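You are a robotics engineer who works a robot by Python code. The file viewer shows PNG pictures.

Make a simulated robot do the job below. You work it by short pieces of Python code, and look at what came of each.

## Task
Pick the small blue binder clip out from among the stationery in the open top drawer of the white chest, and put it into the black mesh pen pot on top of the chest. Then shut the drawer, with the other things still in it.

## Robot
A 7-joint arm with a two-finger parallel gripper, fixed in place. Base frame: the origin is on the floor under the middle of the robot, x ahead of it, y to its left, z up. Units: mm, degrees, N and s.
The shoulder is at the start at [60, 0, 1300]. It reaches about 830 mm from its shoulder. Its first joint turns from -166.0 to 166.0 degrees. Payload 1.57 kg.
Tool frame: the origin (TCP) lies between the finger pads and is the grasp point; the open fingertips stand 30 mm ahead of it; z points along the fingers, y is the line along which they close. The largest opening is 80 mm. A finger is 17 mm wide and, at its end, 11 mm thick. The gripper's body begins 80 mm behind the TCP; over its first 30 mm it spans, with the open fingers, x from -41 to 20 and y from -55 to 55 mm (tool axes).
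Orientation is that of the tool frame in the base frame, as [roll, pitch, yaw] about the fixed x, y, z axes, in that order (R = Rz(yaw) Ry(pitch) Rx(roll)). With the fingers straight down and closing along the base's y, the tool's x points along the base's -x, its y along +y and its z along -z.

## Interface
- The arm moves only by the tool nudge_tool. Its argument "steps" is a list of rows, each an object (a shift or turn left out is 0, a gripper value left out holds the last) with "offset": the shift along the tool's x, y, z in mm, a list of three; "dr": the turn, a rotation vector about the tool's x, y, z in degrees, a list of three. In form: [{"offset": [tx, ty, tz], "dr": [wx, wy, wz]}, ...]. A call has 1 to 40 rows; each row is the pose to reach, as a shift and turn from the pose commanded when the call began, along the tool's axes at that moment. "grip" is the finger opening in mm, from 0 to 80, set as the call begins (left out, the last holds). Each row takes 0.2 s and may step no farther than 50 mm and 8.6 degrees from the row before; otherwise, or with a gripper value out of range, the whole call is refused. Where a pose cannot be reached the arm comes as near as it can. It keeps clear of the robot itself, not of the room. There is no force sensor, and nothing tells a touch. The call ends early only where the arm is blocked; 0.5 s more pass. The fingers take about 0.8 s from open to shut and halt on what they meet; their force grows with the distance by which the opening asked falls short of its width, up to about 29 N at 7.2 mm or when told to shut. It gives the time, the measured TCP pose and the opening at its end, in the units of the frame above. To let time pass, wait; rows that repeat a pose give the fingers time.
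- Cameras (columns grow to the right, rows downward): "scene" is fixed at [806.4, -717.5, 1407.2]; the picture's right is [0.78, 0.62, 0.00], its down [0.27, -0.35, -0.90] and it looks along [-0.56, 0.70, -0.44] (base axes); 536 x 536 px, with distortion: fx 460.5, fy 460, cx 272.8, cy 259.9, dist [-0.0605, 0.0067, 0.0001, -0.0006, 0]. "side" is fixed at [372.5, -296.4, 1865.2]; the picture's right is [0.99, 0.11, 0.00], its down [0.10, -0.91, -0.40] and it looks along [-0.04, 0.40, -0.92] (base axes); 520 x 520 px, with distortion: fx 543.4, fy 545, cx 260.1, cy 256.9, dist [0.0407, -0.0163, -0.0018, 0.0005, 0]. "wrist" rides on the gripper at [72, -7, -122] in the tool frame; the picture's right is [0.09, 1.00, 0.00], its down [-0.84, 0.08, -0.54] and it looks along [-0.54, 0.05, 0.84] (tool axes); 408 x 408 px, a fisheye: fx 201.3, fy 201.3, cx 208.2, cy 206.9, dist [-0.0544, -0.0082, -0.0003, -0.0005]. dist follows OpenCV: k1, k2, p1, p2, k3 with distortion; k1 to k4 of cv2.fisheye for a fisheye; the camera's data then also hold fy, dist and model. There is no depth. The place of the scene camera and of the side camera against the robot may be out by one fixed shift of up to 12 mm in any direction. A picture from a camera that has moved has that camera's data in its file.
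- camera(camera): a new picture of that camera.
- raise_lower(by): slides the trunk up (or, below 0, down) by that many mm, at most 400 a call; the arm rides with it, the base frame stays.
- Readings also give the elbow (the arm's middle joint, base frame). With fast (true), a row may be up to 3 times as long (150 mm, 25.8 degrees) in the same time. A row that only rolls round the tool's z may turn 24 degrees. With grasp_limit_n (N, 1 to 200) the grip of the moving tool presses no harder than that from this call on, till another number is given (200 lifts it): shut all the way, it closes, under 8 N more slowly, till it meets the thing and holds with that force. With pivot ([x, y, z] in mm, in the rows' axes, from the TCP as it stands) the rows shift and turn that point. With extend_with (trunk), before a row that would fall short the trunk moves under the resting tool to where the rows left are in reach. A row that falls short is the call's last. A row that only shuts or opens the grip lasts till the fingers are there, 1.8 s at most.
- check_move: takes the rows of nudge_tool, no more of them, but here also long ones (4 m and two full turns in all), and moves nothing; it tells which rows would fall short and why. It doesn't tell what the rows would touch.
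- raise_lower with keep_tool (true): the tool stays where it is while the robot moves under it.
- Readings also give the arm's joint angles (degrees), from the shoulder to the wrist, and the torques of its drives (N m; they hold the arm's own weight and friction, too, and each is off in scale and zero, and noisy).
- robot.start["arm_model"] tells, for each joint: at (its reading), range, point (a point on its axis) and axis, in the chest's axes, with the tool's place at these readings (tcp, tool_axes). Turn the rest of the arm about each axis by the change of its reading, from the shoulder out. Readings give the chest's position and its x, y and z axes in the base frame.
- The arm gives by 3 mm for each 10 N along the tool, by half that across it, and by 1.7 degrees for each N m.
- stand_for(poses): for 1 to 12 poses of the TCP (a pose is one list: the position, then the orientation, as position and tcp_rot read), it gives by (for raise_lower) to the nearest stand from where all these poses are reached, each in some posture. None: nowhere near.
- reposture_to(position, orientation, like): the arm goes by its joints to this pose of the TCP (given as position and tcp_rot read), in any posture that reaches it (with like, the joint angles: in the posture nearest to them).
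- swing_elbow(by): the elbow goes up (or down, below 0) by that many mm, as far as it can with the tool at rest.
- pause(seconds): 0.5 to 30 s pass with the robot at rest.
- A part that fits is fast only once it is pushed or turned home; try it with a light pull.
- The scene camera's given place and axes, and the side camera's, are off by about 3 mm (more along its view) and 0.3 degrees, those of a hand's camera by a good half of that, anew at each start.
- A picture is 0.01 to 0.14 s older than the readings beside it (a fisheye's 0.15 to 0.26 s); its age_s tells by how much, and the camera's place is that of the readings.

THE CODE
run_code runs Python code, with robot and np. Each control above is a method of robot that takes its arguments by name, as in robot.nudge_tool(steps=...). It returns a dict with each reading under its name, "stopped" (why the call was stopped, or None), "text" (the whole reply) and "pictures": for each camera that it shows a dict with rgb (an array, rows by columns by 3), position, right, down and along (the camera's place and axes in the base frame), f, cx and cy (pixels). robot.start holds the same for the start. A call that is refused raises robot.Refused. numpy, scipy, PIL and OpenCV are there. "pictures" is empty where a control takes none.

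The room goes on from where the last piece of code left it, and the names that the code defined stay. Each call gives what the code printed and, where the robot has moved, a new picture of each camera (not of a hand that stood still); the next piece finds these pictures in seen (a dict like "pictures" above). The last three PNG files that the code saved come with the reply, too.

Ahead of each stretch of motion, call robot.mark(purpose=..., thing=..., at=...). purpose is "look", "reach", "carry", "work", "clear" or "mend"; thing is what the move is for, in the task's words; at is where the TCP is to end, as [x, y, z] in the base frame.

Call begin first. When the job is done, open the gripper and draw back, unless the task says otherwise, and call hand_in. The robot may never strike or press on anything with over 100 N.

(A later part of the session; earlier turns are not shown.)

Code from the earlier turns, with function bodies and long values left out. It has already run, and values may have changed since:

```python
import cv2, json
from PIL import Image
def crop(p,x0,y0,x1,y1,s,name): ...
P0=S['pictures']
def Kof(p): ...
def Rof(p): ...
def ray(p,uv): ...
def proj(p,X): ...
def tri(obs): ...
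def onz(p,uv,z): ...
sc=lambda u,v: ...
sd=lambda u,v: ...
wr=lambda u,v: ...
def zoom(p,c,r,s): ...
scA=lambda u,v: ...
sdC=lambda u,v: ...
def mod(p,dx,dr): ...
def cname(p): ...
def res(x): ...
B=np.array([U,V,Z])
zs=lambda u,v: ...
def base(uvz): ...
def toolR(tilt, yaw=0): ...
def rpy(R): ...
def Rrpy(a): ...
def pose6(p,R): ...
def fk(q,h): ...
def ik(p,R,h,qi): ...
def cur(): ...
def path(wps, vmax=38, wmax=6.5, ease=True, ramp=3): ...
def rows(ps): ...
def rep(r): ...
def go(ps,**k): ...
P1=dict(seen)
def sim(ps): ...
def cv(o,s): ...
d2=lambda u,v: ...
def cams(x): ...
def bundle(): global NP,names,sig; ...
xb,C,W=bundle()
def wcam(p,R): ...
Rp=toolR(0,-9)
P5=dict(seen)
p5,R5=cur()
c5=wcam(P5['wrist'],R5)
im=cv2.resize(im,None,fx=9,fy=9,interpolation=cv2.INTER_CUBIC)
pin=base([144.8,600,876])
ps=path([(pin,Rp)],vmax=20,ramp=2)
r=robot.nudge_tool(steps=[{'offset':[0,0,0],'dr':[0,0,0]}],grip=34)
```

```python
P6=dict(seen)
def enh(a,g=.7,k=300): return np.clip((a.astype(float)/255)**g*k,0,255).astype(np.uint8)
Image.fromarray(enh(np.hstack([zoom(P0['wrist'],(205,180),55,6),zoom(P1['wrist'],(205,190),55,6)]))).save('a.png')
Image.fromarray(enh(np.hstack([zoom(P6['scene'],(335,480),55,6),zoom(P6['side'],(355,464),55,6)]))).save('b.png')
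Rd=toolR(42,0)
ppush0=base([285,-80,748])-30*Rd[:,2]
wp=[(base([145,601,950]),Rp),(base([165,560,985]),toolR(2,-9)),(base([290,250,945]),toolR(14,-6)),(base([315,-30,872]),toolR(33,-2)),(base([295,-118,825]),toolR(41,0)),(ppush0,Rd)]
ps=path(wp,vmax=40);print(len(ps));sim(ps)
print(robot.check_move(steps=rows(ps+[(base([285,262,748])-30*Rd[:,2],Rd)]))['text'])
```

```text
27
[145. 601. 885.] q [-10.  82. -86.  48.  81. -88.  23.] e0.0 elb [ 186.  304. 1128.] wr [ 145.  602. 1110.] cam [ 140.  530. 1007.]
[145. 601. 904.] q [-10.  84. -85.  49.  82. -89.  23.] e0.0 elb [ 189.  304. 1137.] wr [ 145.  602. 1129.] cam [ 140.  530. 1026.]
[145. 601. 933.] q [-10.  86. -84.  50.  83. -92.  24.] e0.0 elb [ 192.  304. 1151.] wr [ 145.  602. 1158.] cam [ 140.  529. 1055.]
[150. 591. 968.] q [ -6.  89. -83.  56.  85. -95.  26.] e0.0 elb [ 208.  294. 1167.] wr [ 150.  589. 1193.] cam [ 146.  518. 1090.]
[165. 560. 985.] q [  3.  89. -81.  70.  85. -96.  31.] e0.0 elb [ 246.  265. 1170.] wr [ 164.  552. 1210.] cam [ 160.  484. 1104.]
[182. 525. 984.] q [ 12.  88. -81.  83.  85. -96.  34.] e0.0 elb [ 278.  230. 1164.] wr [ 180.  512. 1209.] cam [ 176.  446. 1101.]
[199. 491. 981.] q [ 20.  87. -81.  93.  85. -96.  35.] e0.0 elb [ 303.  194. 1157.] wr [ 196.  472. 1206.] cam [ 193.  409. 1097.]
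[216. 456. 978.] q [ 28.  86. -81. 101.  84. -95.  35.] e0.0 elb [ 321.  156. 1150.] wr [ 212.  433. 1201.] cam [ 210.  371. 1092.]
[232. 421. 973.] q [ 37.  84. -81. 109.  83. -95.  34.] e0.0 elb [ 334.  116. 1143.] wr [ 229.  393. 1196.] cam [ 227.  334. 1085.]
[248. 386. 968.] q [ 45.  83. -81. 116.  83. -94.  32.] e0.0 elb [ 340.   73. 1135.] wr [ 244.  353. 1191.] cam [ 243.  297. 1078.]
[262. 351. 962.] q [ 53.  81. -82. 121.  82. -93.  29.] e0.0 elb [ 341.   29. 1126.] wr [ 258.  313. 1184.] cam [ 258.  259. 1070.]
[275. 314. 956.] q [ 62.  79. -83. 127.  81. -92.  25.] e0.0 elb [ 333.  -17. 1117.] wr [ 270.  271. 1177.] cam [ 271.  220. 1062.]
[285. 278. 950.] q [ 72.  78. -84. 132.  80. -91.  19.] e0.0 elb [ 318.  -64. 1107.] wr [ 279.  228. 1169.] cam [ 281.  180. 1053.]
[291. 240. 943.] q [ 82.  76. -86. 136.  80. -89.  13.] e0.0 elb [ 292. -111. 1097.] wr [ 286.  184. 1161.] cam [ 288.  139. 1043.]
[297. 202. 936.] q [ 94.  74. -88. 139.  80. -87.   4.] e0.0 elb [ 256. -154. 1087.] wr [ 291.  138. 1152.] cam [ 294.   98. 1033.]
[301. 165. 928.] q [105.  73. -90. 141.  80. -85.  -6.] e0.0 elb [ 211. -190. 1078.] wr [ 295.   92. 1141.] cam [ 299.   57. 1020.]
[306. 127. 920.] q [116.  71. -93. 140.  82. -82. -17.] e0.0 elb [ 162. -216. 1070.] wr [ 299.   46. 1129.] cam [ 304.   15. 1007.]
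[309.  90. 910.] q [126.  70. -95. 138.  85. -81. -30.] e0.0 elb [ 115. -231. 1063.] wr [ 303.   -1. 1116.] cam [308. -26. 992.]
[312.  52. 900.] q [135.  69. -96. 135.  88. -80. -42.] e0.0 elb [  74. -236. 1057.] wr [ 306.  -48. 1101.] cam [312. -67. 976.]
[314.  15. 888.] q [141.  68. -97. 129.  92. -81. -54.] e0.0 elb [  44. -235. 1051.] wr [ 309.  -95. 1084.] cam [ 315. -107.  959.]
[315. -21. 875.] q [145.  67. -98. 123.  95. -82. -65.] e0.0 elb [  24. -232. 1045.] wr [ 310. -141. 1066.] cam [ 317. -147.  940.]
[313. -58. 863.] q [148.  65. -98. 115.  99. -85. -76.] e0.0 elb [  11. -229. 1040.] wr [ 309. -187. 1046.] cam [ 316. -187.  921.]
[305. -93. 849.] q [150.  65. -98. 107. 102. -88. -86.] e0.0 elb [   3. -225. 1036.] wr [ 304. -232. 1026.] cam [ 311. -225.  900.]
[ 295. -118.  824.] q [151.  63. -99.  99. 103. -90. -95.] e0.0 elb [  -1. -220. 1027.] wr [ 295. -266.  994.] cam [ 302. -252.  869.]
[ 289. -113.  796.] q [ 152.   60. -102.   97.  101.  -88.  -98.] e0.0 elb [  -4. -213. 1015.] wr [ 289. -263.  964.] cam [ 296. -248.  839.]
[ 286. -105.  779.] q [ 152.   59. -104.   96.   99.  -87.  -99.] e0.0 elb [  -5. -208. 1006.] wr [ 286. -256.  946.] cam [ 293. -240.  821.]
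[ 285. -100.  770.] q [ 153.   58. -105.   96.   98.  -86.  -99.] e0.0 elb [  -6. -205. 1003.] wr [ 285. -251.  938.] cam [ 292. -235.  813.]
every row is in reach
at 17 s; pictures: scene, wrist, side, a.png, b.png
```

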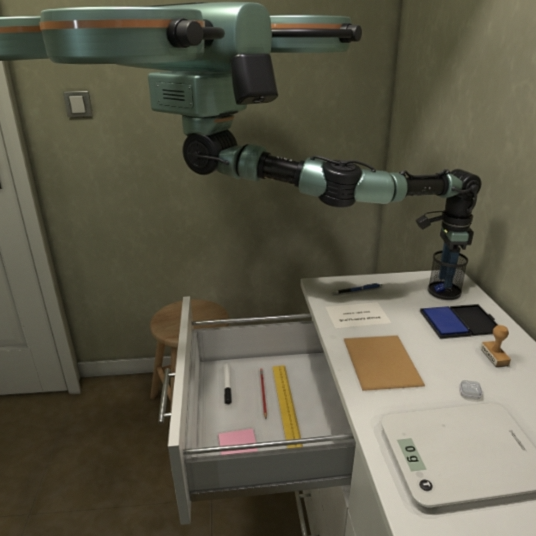

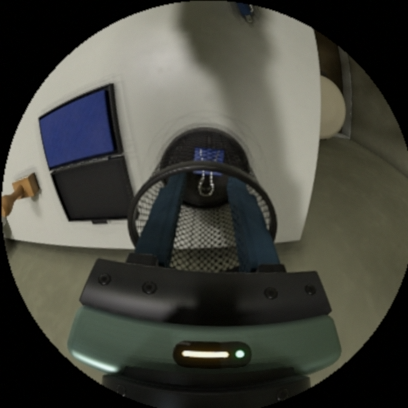

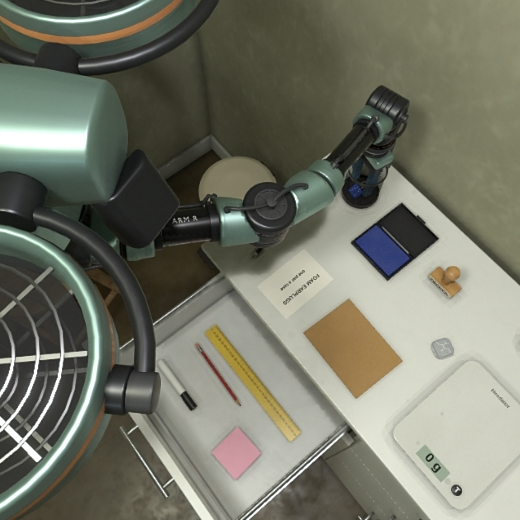

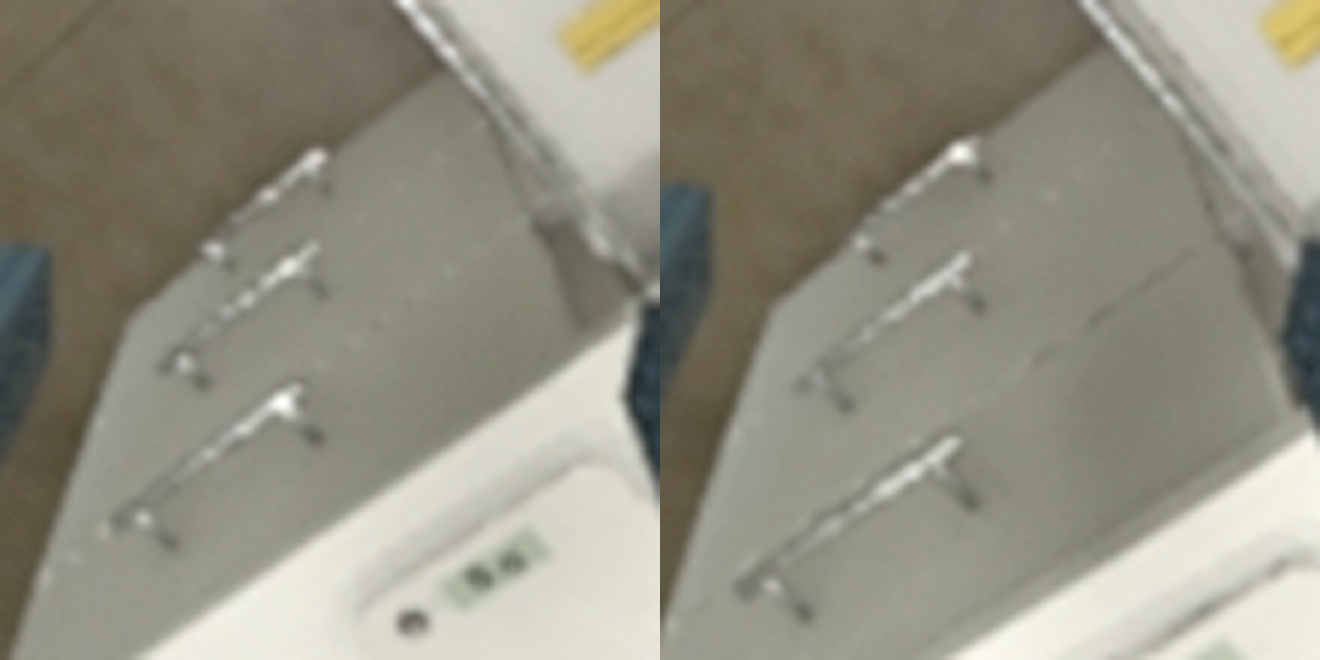

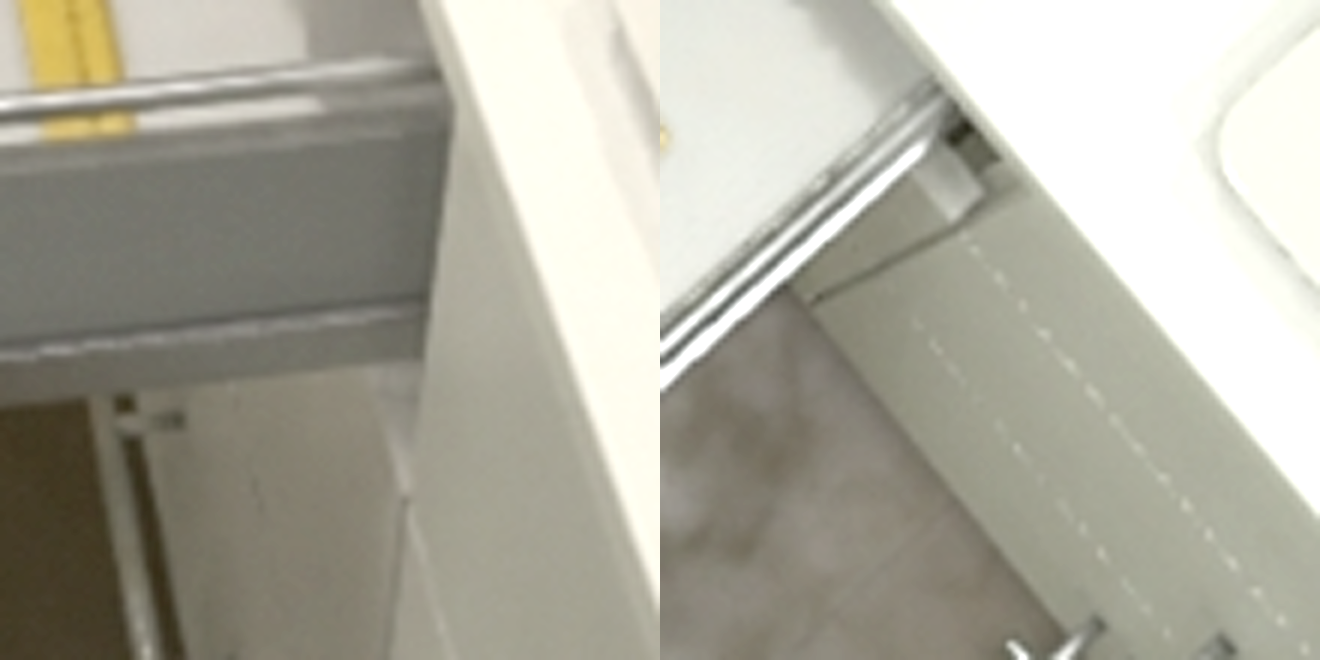

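```python
X,e=tri([(C['scene'],cv((280,425),6)(405,497)),(C['side'],cv((300,409),6)(300,226)),(C['wrist'],cv((150,125),6)(535,218))]);print('shut front corner',B@X,e)
robot.mark(purpose='clear',thing='black mesh pen pot',at=[float(v) for v in base([145,601,968])])
r=go(path([(base([145,601,968]),Rp)],vmax=32,ramp=1))
wp=[(base([185,520,975]),toolR(3,-9)),(base([305,250,940]),toolR(14,-6)),(base([325,-30,872]),toolR(33,-2)),(base([298,-116,825]),toolR(41,0)),(ppush0,Rd)]
ps=path(wp,vmax=42,ramp=2)
chk=robot.check_move(steps=rows(ps))['text'];print(len(ps),chk)
if r['stopped'] is None and chk.startswith('every row'):
    robot.mark(purpose='reach',thing='front of the top drawer',at=[float(v) for v in ppush0])
    r=go(ps)
```

```text
shut front corner [528.63 272.56 578.57] [2.32 0.59 2.9 ]
clock: 18.4
position: [527.3, 322.6, 967.7]
tcp_rot: [179.7, 0.0, -143.6]
finger_gap: 33.8
joint angles: [-9.3, 90.1, -83.4, 50.6, 86.2, -95.0, 23.3]
joint torques: [0.51, 20.97, 3.83, 0.85, -0.23, 0.2, -0.17]
elbow: [349.7, 77.3, 1168.8]
joints allow a turn about the tool's z of: [150.0, -190.0]
trunk travel left (down, up): [-545.0, 445.0]
chest position: [-0.3, 0.4, 1163.4]
chest axes: [[1.0, 0.0, 0.0], [0.0, 1.0, -0.0001], [0.0, 0.0001, 1.0]]
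uvz [144.74 600.97 967.7 ] tip [144.59 600.99 937.7 ] z [-0.01  0.   -1.  ] elbow [ 192.62  301.93 1168.8 ] stopped None
23 every row is in reach
clock: 23.3
position: [131.2, -271.7, 768.3]
tcp_rot: [179.7, 42.1, -135.1]
finger_gap: 33.8
joint angles: [152.5, 58.3, -105.4, 96.5, 98.4, -85.7, -99.1]
joint torques: [-0.24, 12.77, 4.42, 4.68, 0.2, 0.08, -0.21]
elbow: [-149.0, -143.9, 1001.3]
joints allow a turn about the tool's z of: [300.0, -70.0]
trunk travel left (down, up): [-539.0, 451.0]
chest position: [1.0, -0.5, 1164.0]
chest axes: [[1.0, 0.0, 0.0], [0.0, 1.0, 0.0], [0.0, 0.0, 1.0]]
uvz [284.89 -99.35 768.3 ] tip [284.77 -79.24 746.04] z [-0.    0.67 -0.74] elbow [  -3.61 -207.11 1001.3 ] stopped None
at 23 s; pictures: scene, wrist, side
```

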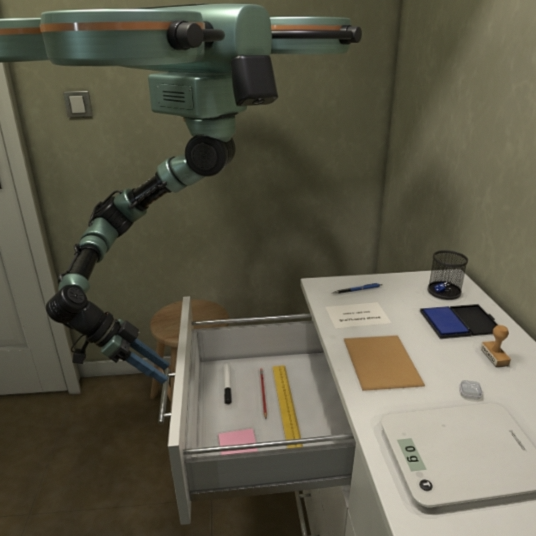

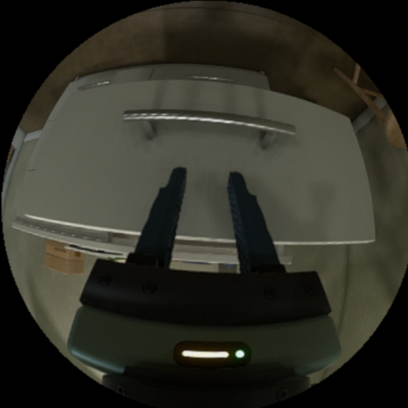

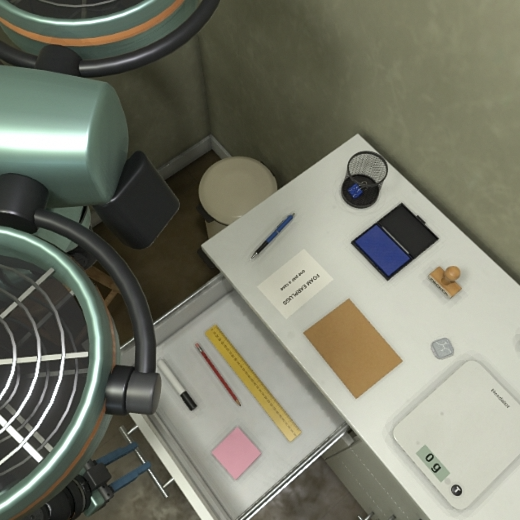

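```python
P7=dict(seen);p7,R7=cur()
v0=(B@(p7+30*R7[:,2]))[1]
steps=[6,7,7,7,9,12,15]+[18]*12+[16,14,12,9,7,5,3,2]
steps=np.array(steps,float);vs=v0+np.cumsum(steps)*(266-v0)/steps.sum()
ps=[(base([285,v,747])-30*Rd[:,2],Rd) for v in vs]
chk=robot.check_move(steps=rows(ps))['text'];print(len(ps),chk,vs)
if chk.startswith('every row'):
    robot.mark(purpose='work',thing='shut the top drawer',at=[float(v) for v in ps[-1][0]])
    r=go(ps)
```

```text
27 every row is in reach [-73.27 -66.3  -59.34 -52.37 -43.42 -31.48 -16.56   1.35  19.26  37.17
  55.08  72.99  90.89 108.8  126.71 144.62 162.53 180.44 198.35 214.26
 228.19 240.13 249.09 256.05 261.03 264.01 266.  ]
clock: 28.9
position: [373.7, -30.9, 770.0]
tcp_rot: [-179.8, 41.8, -135.0]
finger_gap: 33.6
joint angles: [134.6, 34.9, -124.9, 124.1, 57.3, -70.3, -45.5]
joint torques: [-1.74, -0.68, 1.38, 8.29, 0.34, 1.17, -0.16]
elbow: [-33.6, -130.5, 910.7]
joints allow a turn about the tool's z of: [230.0, -270.0]
trunk travel left (down, up): [-539.0, 451.0]
chest position: [-0.2, -0.9, 1163.7]
chest axes: [[1.0, 0.0, 0.0007], [0.0, 1.0, 0.0004], [-0.0007, -0.0004, 1.0]]
uvz [286.1 242.4 770. ] tip [286.2  262.39 747.64] z [ 0.    0.67 -0.75] elbow [  68.52 -116.04  910.7 ] stopped None
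at 29 s; pictures: scene, wrist, side
```

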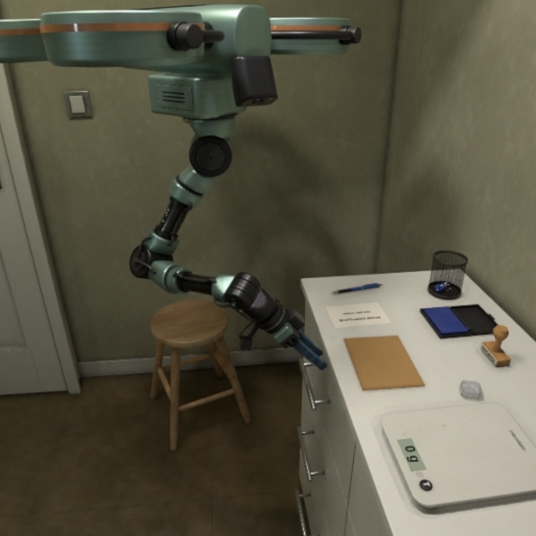

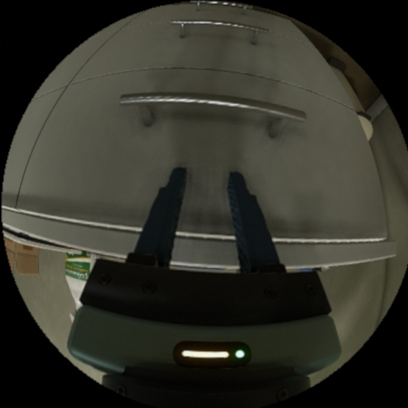

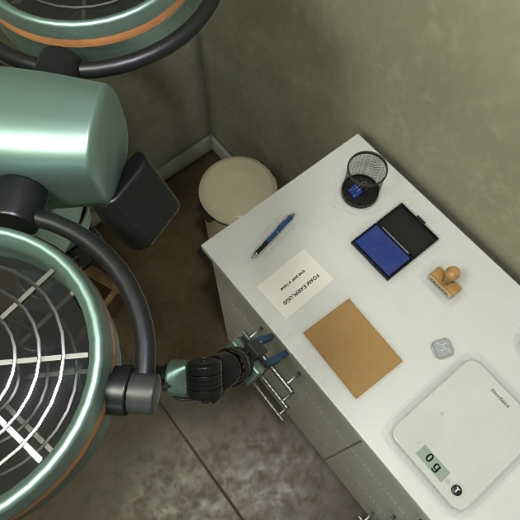

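```python
P8=dict(seen);p8,R8=cur();c8=wcam(P8['wrist'],R8)
Image.fromarray(cv2.resize(enh(P8['wrist']['rgb'][40:250,0:170],.7,360),None,fx=5.5,fy=5.5,interpolation=cv2.INTER_CUBIC)).save('a.png')
Image.fromarray(enh(np.hstack([zoom(P8['scene'],(335,440),90,4),zoom(P8['side'],(310,410),90,4)]),.8,280)).save('b.png')
```

```text
at 29 s; pictures: a.png, b.png
```

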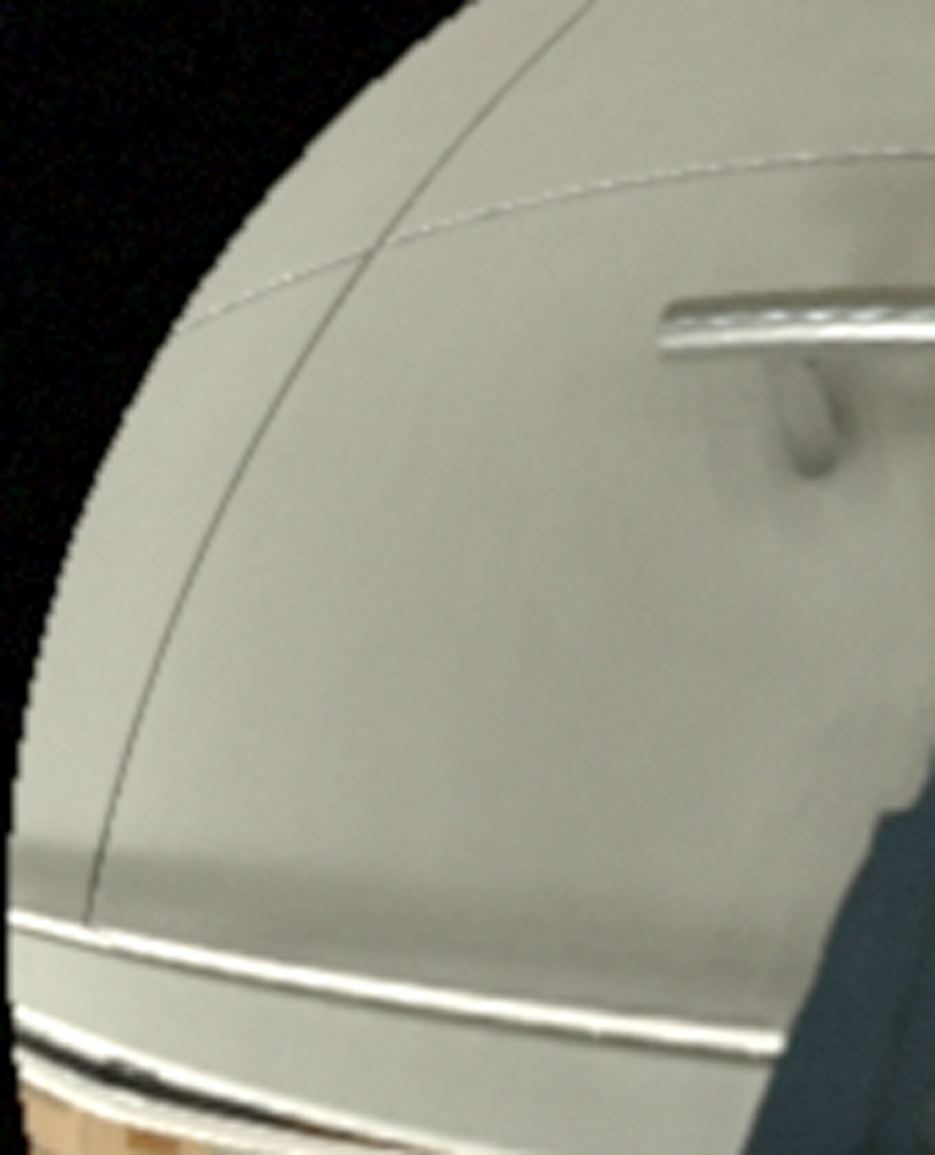

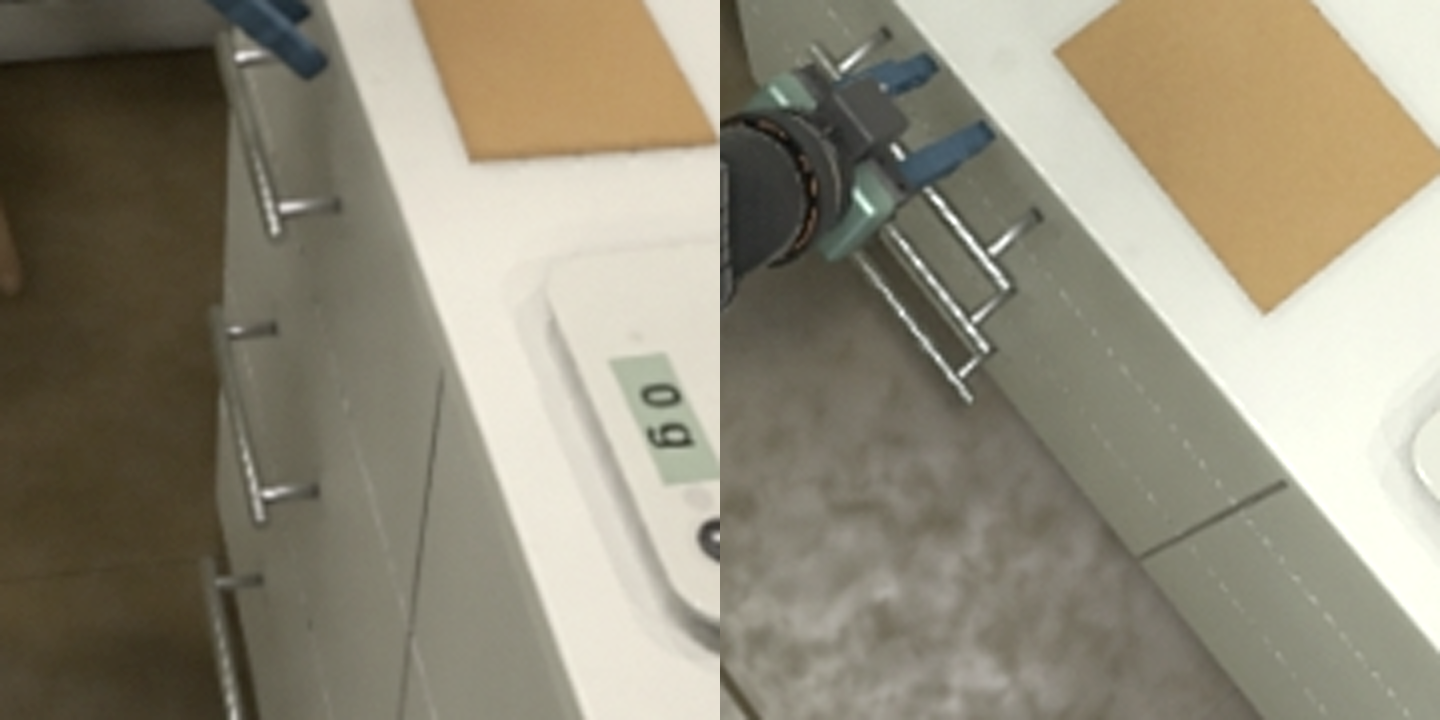

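```python
pend=base([300,110,820])
ps=path([(pend,Rd)],vmax=32,ramp=1)
chk=robot.check_move(steps=rows(ps))['text'];print(len(ps),chk)
if chk.startswith('every row'):
    robot.mark(purpose='clear',thing='the shut top drawer',at=[float(v) for v in pend])
    r=go(ps,grip=80)
```

```text
6 every row is in reach
clock: 30.7
position: [291.5, -130.2, 820.3]
tcp_rot: [-179.7, 42.2, -134.8]
finger_gap: 79.7
joint angles: [145.6, 47.8, -112.5, 127.2, 80.0, -77.9, -59.6]
joint torques: [-0.48, 6.77, 3.27, 5.29, 0.14, 0.39, -0.21]
elbow: [-100.4, -145.0, 954.6]
joints allow a turn about the tool's z of: [240.0, -110.0]
trunk travel left (down, up): [-539.0, 451.0]
chest position: [-0.4, 0.2, 1165.3]
chest axes: [[1.0, 0.0, 0.0], [0.0, 1.0, 0.0], [0.0, 0.0, 1.0]]
uvz [298.19 114.06 820.3 ] tip [298.27 134.21 798.08] z [ 0.    0.67 -0.74] elbow [  31.54 -173.52  954.6 ] stopped None
at 31 s; pictures: scene, wrist, side
```

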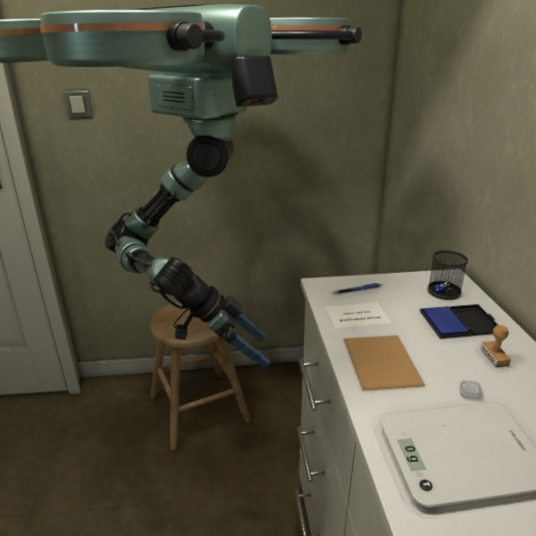

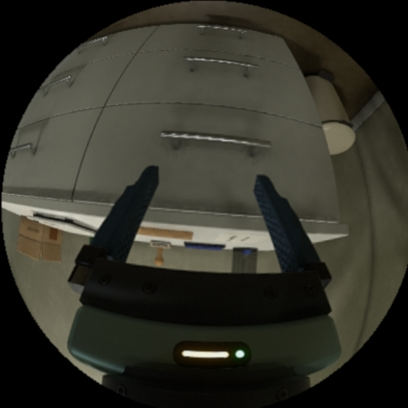

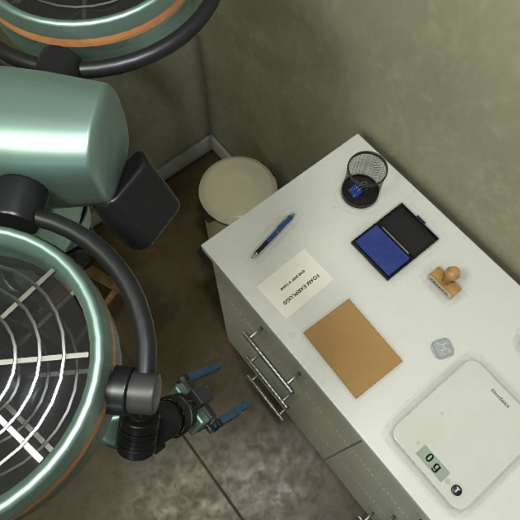

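```python
P9=dict(seen)
Image.fromarray(enh(np.hstack([zoom(P8['scene'],(325,420),60,5),zoom(P9['scene'],(325,420),60,5)]),.8,280)).save('a.png')
Image.fromarray(enh(np.hstack([zoom(P0['side'],(365,180),40,7),zoom(P9['side'],(365,180),40,7)]),.8,270)).save('b.png')
```

```text
at 31 s; pictures: a.png, b.png
```

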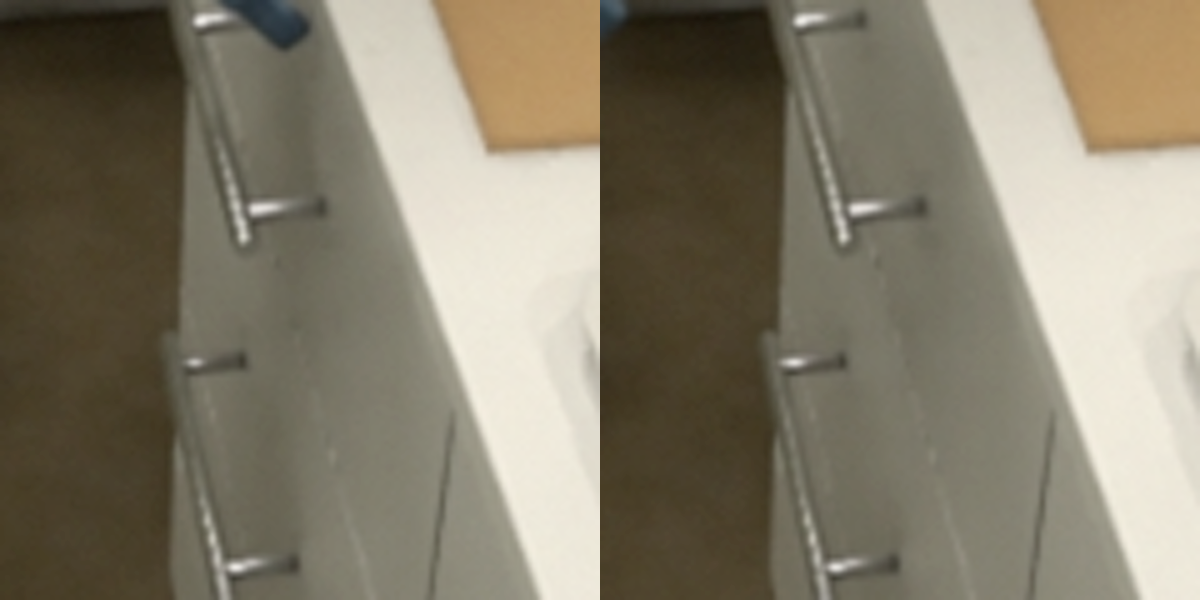

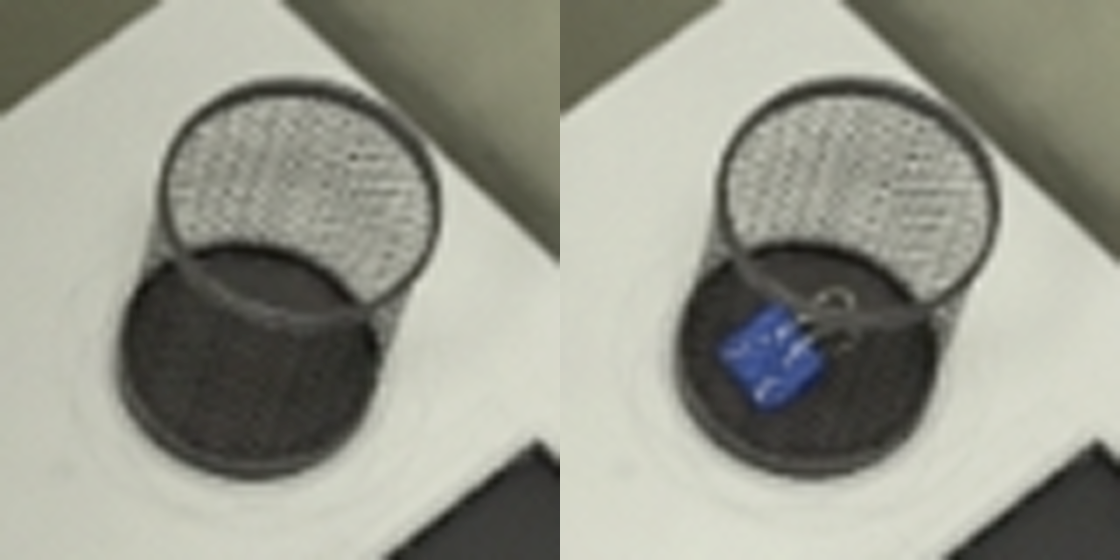

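Request:
hand_in()

```text
Handed in.
```

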